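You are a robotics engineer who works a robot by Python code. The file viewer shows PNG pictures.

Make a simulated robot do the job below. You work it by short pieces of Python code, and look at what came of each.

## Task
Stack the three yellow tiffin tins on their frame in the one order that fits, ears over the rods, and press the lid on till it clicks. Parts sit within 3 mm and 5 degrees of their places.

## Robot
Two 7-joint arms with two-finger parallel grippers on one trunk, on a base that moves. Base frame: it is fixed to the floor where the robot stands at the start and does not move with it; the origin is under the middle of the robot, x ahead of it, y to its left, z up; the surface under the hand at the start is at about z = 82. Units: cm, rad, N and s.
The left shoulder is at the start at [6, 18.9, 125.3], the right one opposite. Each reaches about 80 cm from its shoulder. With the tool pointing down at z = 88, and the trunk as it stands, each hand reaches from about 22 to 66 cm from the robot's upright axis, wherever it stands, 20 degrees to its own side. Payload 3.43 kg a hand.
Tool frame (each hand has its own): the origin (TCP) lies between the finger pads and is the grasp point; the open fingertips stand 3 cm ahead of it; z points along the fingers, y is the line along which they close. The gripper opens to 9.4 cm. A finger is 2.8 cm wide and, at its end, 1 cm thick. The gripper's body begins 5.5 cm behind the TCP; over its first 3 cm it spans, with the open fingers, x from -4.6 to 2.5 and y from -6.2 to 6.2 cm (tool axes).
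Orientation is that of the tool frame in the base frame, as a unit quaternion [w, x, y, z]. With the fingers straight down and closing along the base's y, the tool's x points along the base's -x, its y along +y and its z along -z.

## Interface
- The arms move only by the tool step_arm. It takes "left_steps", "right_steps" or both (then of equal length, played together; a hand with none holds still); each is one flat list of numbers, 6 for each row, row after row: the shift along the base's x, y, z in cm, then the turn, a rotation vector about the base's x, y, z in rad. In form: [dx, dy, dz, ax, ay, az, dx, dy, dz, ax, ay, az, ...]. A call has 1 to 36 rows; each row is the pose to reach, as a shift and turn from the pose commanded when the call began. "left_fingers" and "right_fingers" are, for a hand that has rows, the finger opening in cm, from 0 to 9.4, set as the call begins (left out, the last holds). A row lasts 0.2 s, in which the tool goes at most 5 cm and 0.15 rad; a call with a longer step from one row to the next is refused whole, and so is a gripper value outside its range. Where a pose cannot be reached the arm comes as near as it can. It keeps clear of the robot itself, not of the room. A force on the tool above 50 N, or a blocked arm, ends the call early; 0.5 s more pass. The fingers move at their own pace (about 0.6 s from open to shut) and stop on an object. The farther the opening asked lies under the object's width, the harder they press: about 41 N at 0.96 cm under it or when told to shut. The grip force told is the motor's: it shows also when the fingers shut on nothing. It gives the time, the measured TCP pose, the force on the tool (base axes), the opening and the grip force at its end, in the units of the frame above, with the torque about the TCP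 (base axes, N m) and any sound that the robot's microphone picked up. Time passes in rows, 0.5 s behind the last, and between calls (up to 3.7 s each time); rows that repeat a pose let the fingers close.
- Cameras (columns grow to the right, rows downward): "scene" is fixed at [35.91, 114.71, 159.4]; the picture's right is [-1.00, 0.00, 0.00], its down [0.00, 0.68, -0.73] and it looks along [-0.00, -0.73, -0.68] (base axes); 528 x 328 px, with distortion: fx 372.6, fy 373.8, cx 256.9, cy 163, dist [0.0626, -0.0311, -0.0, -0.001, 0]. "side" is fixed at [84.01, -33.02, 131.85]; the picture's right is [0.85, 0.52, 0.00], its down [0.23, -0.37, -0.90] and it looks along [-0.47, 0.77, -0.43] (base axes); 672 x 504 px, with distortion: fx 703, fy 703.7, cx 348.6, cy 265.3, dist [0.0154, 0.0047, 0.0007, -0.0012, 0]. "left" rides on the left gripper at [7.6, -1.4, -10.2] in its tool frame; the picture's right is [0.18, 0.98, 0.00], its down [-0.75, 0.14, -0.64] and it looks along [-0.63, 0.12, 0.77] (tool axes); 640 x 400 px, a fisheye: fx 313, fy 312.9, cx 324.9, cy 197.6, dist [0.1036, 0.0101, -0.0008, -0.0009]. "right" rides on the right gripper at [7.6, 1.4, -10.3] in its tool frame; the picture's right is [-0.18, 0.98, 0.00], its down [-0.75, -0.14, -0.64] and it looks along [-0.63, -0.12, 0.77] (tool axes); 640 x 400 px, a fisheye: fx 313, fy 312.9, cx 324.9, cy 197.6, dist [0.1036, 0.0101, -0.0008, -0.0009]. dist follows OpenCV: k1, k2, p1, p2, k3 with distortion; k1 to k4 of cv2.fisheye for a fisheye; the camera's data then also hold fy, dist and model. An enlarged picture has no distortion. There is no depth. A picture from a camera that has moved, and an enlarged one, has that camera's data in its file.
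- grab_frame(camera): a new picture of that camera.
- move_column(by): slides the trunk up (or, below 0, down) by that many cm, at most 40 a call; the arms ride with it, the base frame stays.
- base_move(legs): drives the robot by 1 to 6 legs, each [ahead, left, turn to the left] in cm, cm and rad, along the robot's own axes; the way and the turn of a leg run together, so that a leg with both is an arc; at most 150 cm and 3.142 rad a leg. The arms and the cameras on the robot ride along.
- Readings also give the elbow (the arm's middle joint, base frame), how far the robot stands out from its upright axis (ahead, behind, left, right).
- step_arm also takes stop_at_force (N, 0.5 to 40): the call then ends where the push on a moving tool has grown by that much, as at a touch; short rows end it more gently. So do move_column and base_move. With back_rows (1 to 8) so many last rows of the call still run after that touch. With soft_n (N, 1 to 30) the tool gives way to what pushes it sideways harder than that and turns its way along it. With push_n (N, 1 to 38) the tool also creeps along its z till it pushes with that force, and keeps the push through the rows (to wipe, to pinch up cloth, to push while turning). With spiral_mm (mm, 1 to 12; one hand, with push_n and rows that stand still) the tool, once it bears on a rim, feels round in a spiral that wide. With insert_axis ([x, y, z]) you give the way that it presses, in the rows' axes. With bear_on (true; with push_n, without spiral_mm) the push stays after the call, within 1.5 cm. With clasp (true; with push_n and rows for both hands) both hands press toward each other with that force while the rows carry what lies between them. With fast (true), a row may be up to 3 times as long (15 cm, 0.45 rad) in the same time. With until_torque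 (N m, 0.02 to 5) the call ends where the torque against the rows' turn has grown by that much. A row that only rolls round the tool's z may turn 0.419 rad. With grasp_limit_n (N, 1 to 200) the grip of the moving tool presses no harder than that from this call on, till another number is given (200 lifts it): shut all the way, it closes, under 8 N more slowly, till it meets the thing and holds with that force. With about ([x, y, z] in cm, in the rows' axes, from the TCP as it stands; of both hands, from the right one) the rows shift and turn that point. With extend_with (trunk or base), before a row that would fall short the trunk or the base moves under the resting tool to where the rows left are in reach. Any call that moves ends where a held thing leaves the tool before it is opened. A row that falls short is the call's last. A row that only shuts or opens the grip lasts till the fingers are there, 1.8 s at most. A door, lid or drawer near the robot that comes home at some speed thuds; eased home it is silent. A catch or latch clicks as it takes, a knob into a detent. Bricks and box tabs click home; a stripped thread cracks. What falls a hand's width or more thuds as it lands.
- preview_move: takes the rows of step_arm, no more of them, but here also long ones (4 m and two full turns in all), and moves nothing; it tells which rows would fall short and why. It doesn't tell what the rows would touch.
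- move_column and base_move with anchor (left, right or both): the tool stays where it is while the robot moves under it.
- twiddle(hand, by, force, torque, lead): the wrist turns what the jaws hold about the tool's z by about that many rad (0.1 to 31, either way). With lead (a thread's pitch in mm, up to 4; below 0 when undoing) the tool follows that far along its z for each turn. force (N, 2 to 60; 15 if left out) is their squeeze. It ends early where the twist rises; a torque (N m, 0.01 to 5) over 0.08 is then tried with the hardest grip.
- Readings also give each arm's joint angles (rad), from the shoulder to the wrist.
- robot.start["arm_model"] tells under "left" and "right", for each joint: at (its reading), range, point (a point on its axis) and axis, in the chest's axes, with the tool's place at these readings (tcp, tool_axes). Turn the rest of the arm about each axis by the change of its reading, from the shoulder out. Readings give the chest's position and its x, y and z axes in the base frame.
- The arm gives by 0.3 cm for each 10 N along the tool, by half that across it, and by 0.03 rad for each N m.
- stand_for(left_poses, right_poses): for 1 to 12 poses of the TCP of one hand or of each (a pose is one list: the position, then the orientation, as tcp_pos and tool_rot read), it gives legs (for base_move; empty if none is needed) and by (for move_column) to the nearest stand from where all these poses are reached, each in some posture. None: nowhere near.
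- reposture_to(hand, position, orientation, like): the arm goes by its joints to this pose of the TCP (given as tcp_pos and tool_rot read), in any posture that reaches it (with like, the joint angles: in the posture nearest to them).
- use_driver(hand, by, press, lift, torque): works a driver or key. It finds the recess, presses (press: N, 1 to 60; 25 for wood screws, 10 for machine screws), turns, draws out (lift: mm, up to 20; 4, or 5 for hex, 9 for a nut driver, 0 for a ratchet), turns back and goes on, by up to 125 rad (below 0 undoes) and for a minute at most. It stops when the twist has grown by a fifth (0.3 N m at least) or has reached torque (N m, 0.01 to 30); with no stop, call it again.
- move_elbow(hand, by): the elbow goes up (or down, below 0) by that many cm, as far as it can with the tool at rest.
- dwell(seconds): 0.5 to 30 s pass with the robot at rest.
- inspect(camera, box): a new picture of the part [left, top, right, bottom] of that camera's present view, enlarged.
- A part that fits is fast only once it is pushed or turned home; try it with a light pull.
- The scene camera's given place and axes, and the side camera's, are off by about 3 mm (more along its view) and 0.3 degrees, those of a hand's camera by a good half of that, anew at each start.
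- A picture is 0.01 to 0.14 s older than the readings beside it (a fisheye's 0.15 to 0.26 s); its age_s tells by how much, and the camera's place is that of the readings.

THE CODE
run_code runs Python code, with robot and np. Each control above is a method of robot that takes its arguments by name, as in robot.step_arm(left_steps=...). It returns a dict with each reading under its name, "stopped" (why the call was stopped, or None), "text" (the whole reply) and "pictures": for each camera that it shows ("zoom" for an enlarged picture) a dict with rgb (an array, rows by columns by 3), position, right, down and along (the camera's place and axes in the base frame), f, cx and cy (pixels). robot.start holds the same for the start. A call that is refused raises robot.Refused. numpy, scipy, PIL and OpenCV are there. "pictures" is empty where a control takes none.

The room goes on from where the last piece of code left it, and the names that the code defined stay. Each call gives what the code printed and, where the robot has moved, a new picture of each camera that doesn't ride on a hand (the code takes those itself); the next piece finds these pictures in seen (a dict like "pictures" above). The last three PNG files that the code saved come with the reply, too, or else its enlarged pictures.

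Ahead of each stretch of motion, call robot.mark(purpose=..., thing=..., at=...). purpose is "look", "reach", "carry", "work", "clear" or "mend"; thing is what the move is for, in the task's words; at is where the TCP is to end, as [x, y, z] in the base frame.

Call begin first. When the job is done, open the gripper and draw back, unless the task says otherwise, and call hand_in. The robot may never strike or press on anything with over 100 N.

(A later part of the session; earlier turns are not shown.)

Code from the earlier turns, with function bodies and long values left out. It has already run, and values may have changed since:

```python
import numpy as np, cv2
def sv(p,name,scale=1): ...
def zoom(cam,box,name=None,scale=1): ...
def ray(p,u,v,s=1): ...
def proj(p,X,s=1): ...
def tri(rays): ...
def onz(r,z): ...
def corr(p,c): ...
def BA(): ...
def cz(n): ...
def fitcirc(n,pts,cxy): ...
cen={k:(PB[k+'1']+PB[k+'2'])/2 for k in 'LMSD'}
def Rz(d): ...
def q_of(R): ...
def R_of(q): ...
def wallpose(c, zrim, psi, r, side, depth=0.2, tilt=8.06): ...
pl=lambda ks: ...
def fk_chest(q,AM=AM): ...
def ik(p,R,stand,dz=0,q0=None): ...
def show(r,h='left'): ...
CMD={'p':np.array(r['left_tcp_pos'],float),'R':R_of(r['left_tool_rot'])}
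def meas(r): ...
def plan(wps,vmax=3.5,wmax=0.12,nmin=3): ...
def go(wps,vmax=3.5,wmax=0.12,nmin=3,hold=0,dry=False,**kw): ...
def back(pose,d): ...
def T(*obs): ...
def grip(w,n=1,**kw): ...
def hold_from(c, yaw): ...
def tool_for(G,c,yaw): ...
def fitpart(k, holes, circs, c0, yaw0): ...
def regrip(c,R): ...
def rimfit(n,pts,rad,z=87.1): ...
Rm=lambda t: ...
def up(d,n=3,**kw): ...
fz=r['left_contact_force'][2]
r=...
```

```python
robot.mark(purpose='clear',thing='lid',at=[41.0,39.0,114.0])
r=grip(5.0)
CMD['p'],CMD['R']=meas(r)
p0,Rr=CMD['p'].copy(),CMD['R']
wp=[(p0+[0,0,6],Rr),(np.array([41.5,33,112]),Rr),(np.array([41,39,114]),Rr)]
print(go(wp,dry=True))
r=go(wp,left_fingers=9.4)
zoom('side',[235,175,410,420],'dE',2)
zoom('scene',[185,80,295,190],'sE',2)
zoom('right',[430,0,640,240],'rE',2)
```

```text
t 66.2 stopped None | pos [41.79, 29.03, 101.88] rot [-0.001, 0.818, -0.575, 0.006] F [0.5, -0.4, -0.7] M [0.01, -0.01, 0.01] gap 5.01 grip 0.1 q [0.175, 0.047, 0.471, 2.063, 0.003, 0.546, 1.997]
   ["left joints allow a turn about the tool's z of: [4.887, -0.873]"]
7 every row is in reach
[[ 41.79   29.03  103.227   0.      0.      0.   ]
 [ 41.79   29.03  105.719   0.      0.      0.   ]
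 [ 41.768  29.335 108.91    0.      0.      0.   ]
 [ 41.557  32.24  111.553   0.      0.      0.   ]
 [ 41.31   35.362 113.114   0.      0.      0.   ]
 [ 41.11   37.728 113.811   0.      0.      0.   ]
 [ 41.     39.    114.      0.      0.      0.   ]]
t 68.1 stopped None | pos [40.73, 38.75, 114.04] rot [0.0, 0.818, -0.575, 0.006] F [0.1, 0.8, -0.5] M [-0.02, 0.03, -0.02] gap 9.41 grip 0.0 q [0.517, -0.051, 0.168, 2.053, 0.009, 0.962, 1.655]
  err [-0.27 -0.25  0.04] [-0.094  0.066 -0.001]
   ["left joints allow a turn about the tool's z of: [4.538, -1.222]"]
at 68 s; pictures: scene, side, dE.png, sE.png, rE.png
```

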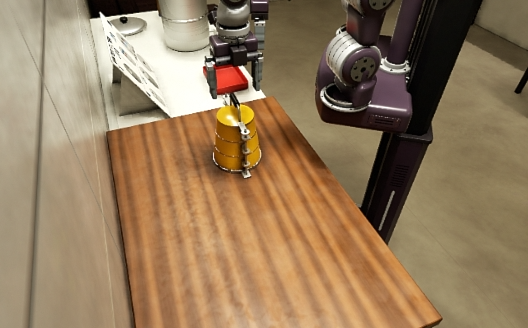

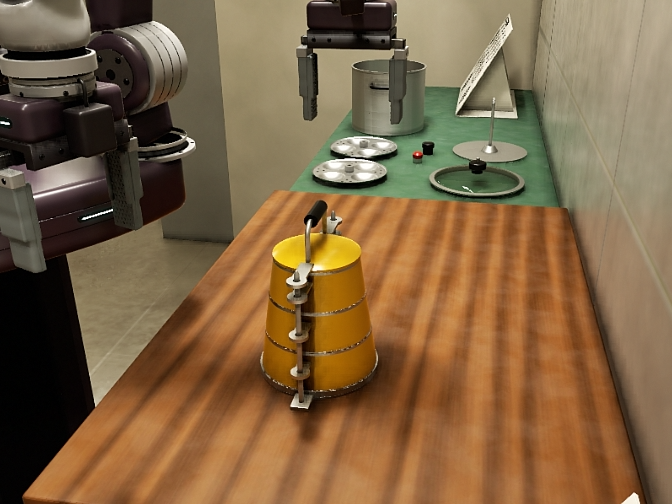

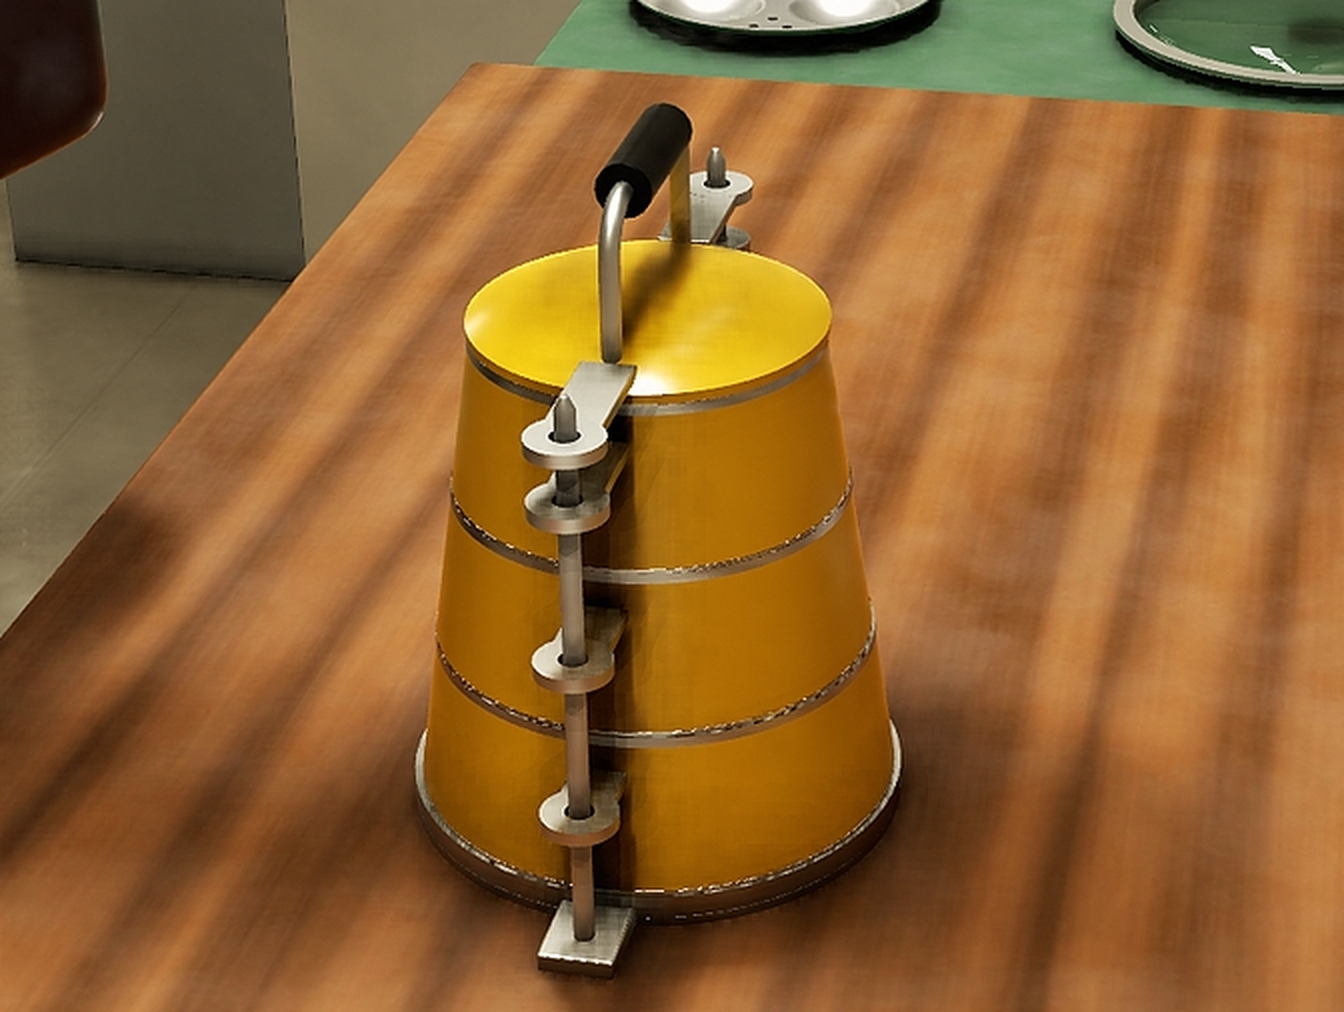

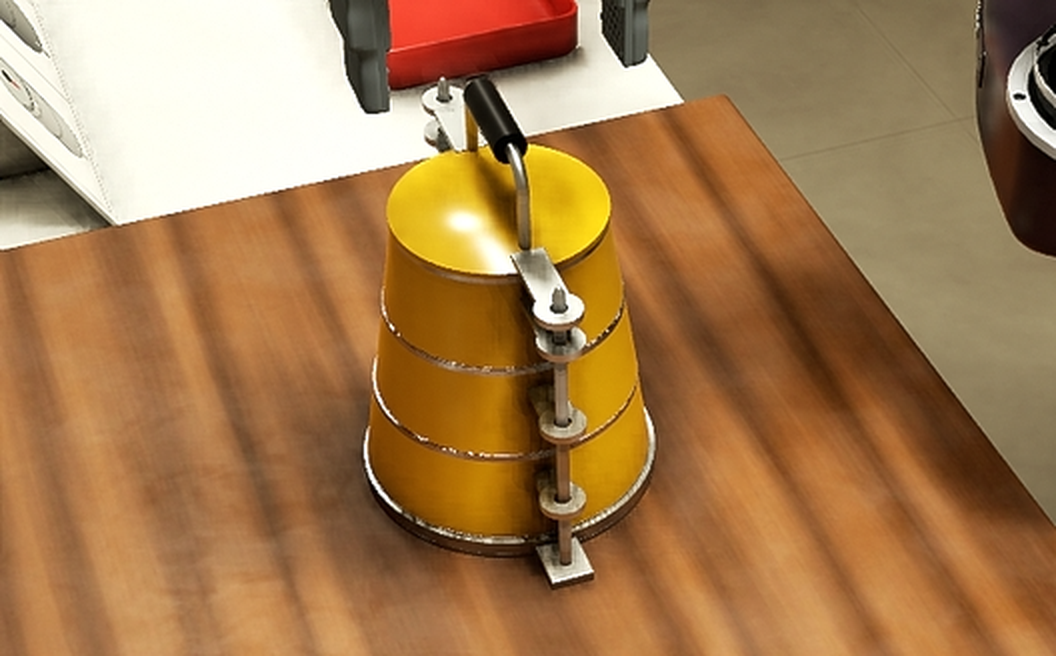

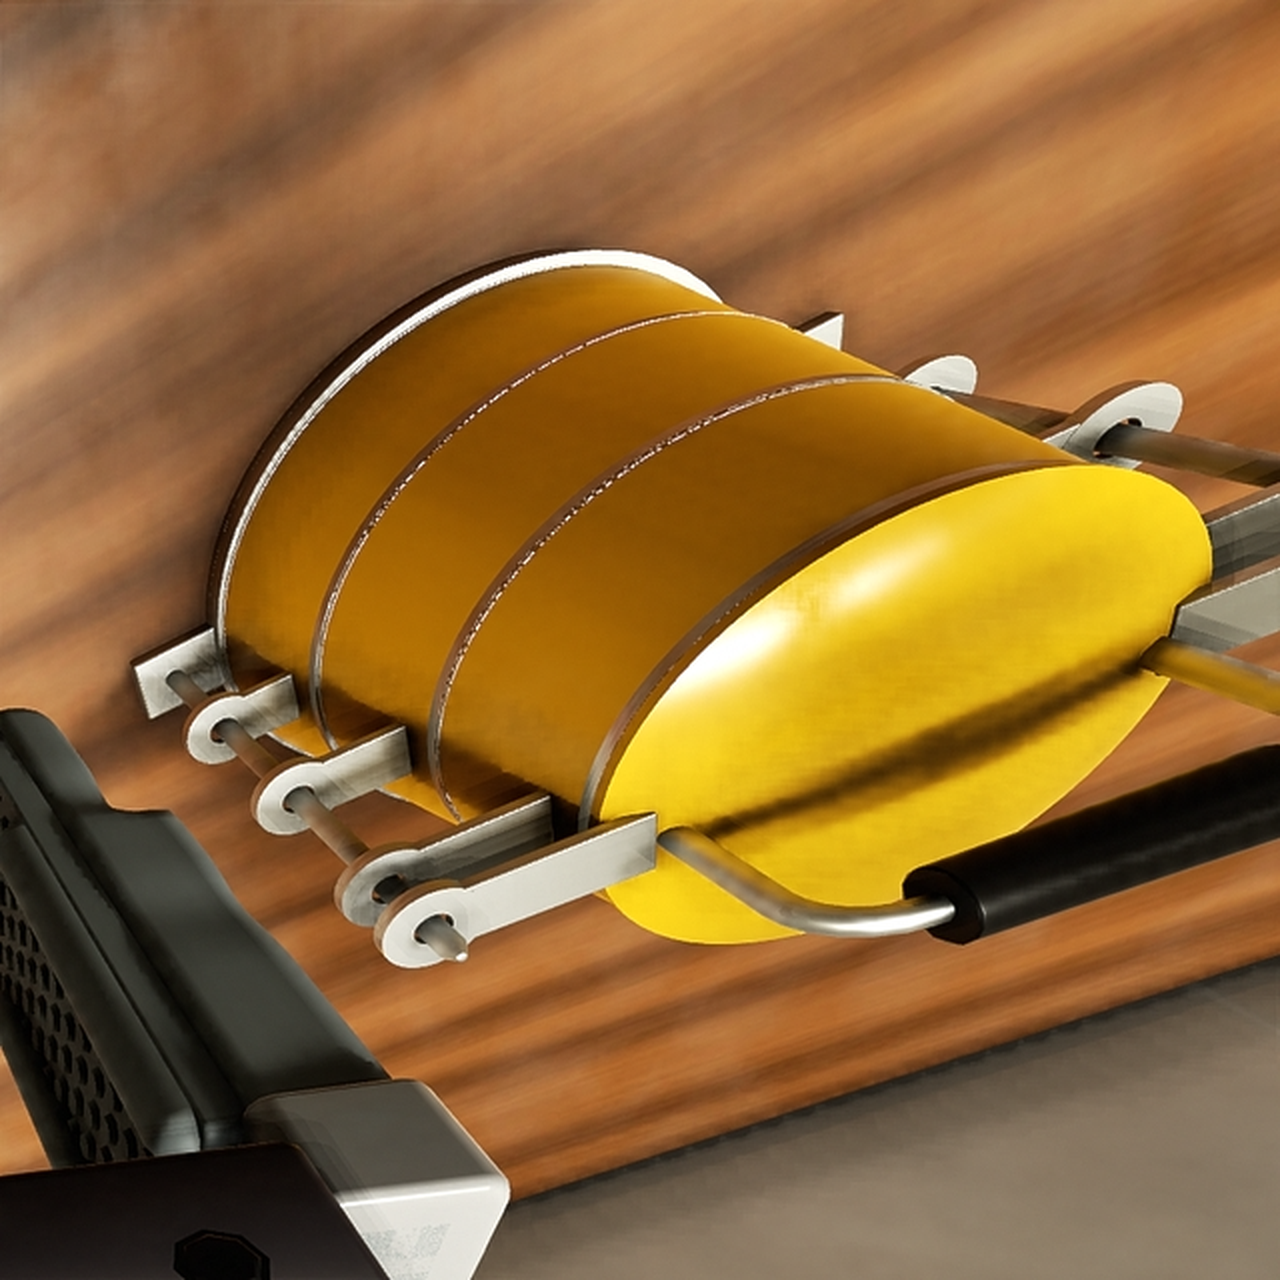

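```python
a=T(('dE',565,438),('sE',442,97)); b=T(('dE',715,182),('sE',558,309))
ta=T(('dE',564,395),('sE',442,78)); tb=T(('dE',715,148),('sE',558,287))
print('lid centre',(a+b)/2,'expected ear height',96.13+0.99+0.8,'holes - tips',(a-ta)[:2],(b-tb)[:2],'frame shift',(ta+tb)[:2]/2-cen['F'][:2])
```

```text
[44.957 20.718 97.966] [0. 0.]
[38.867 37.46  97.962] [0.054 0.054]
[44.887 20.835 99.128] [0.004 0.004]
[38.872 37.42  99.121] [0.02 0.02]
lid centre [41.912 29.089 97.964] expected ear height 97.91999999999999 holes - tips [ 0.07  -0.117] [-0.005  0.04 ] frame shift [-0.162 -0.036]
at 68 s; pictures: none, as the robot has not moved
```

Request:
hand_in()

```text
Handed in.
```

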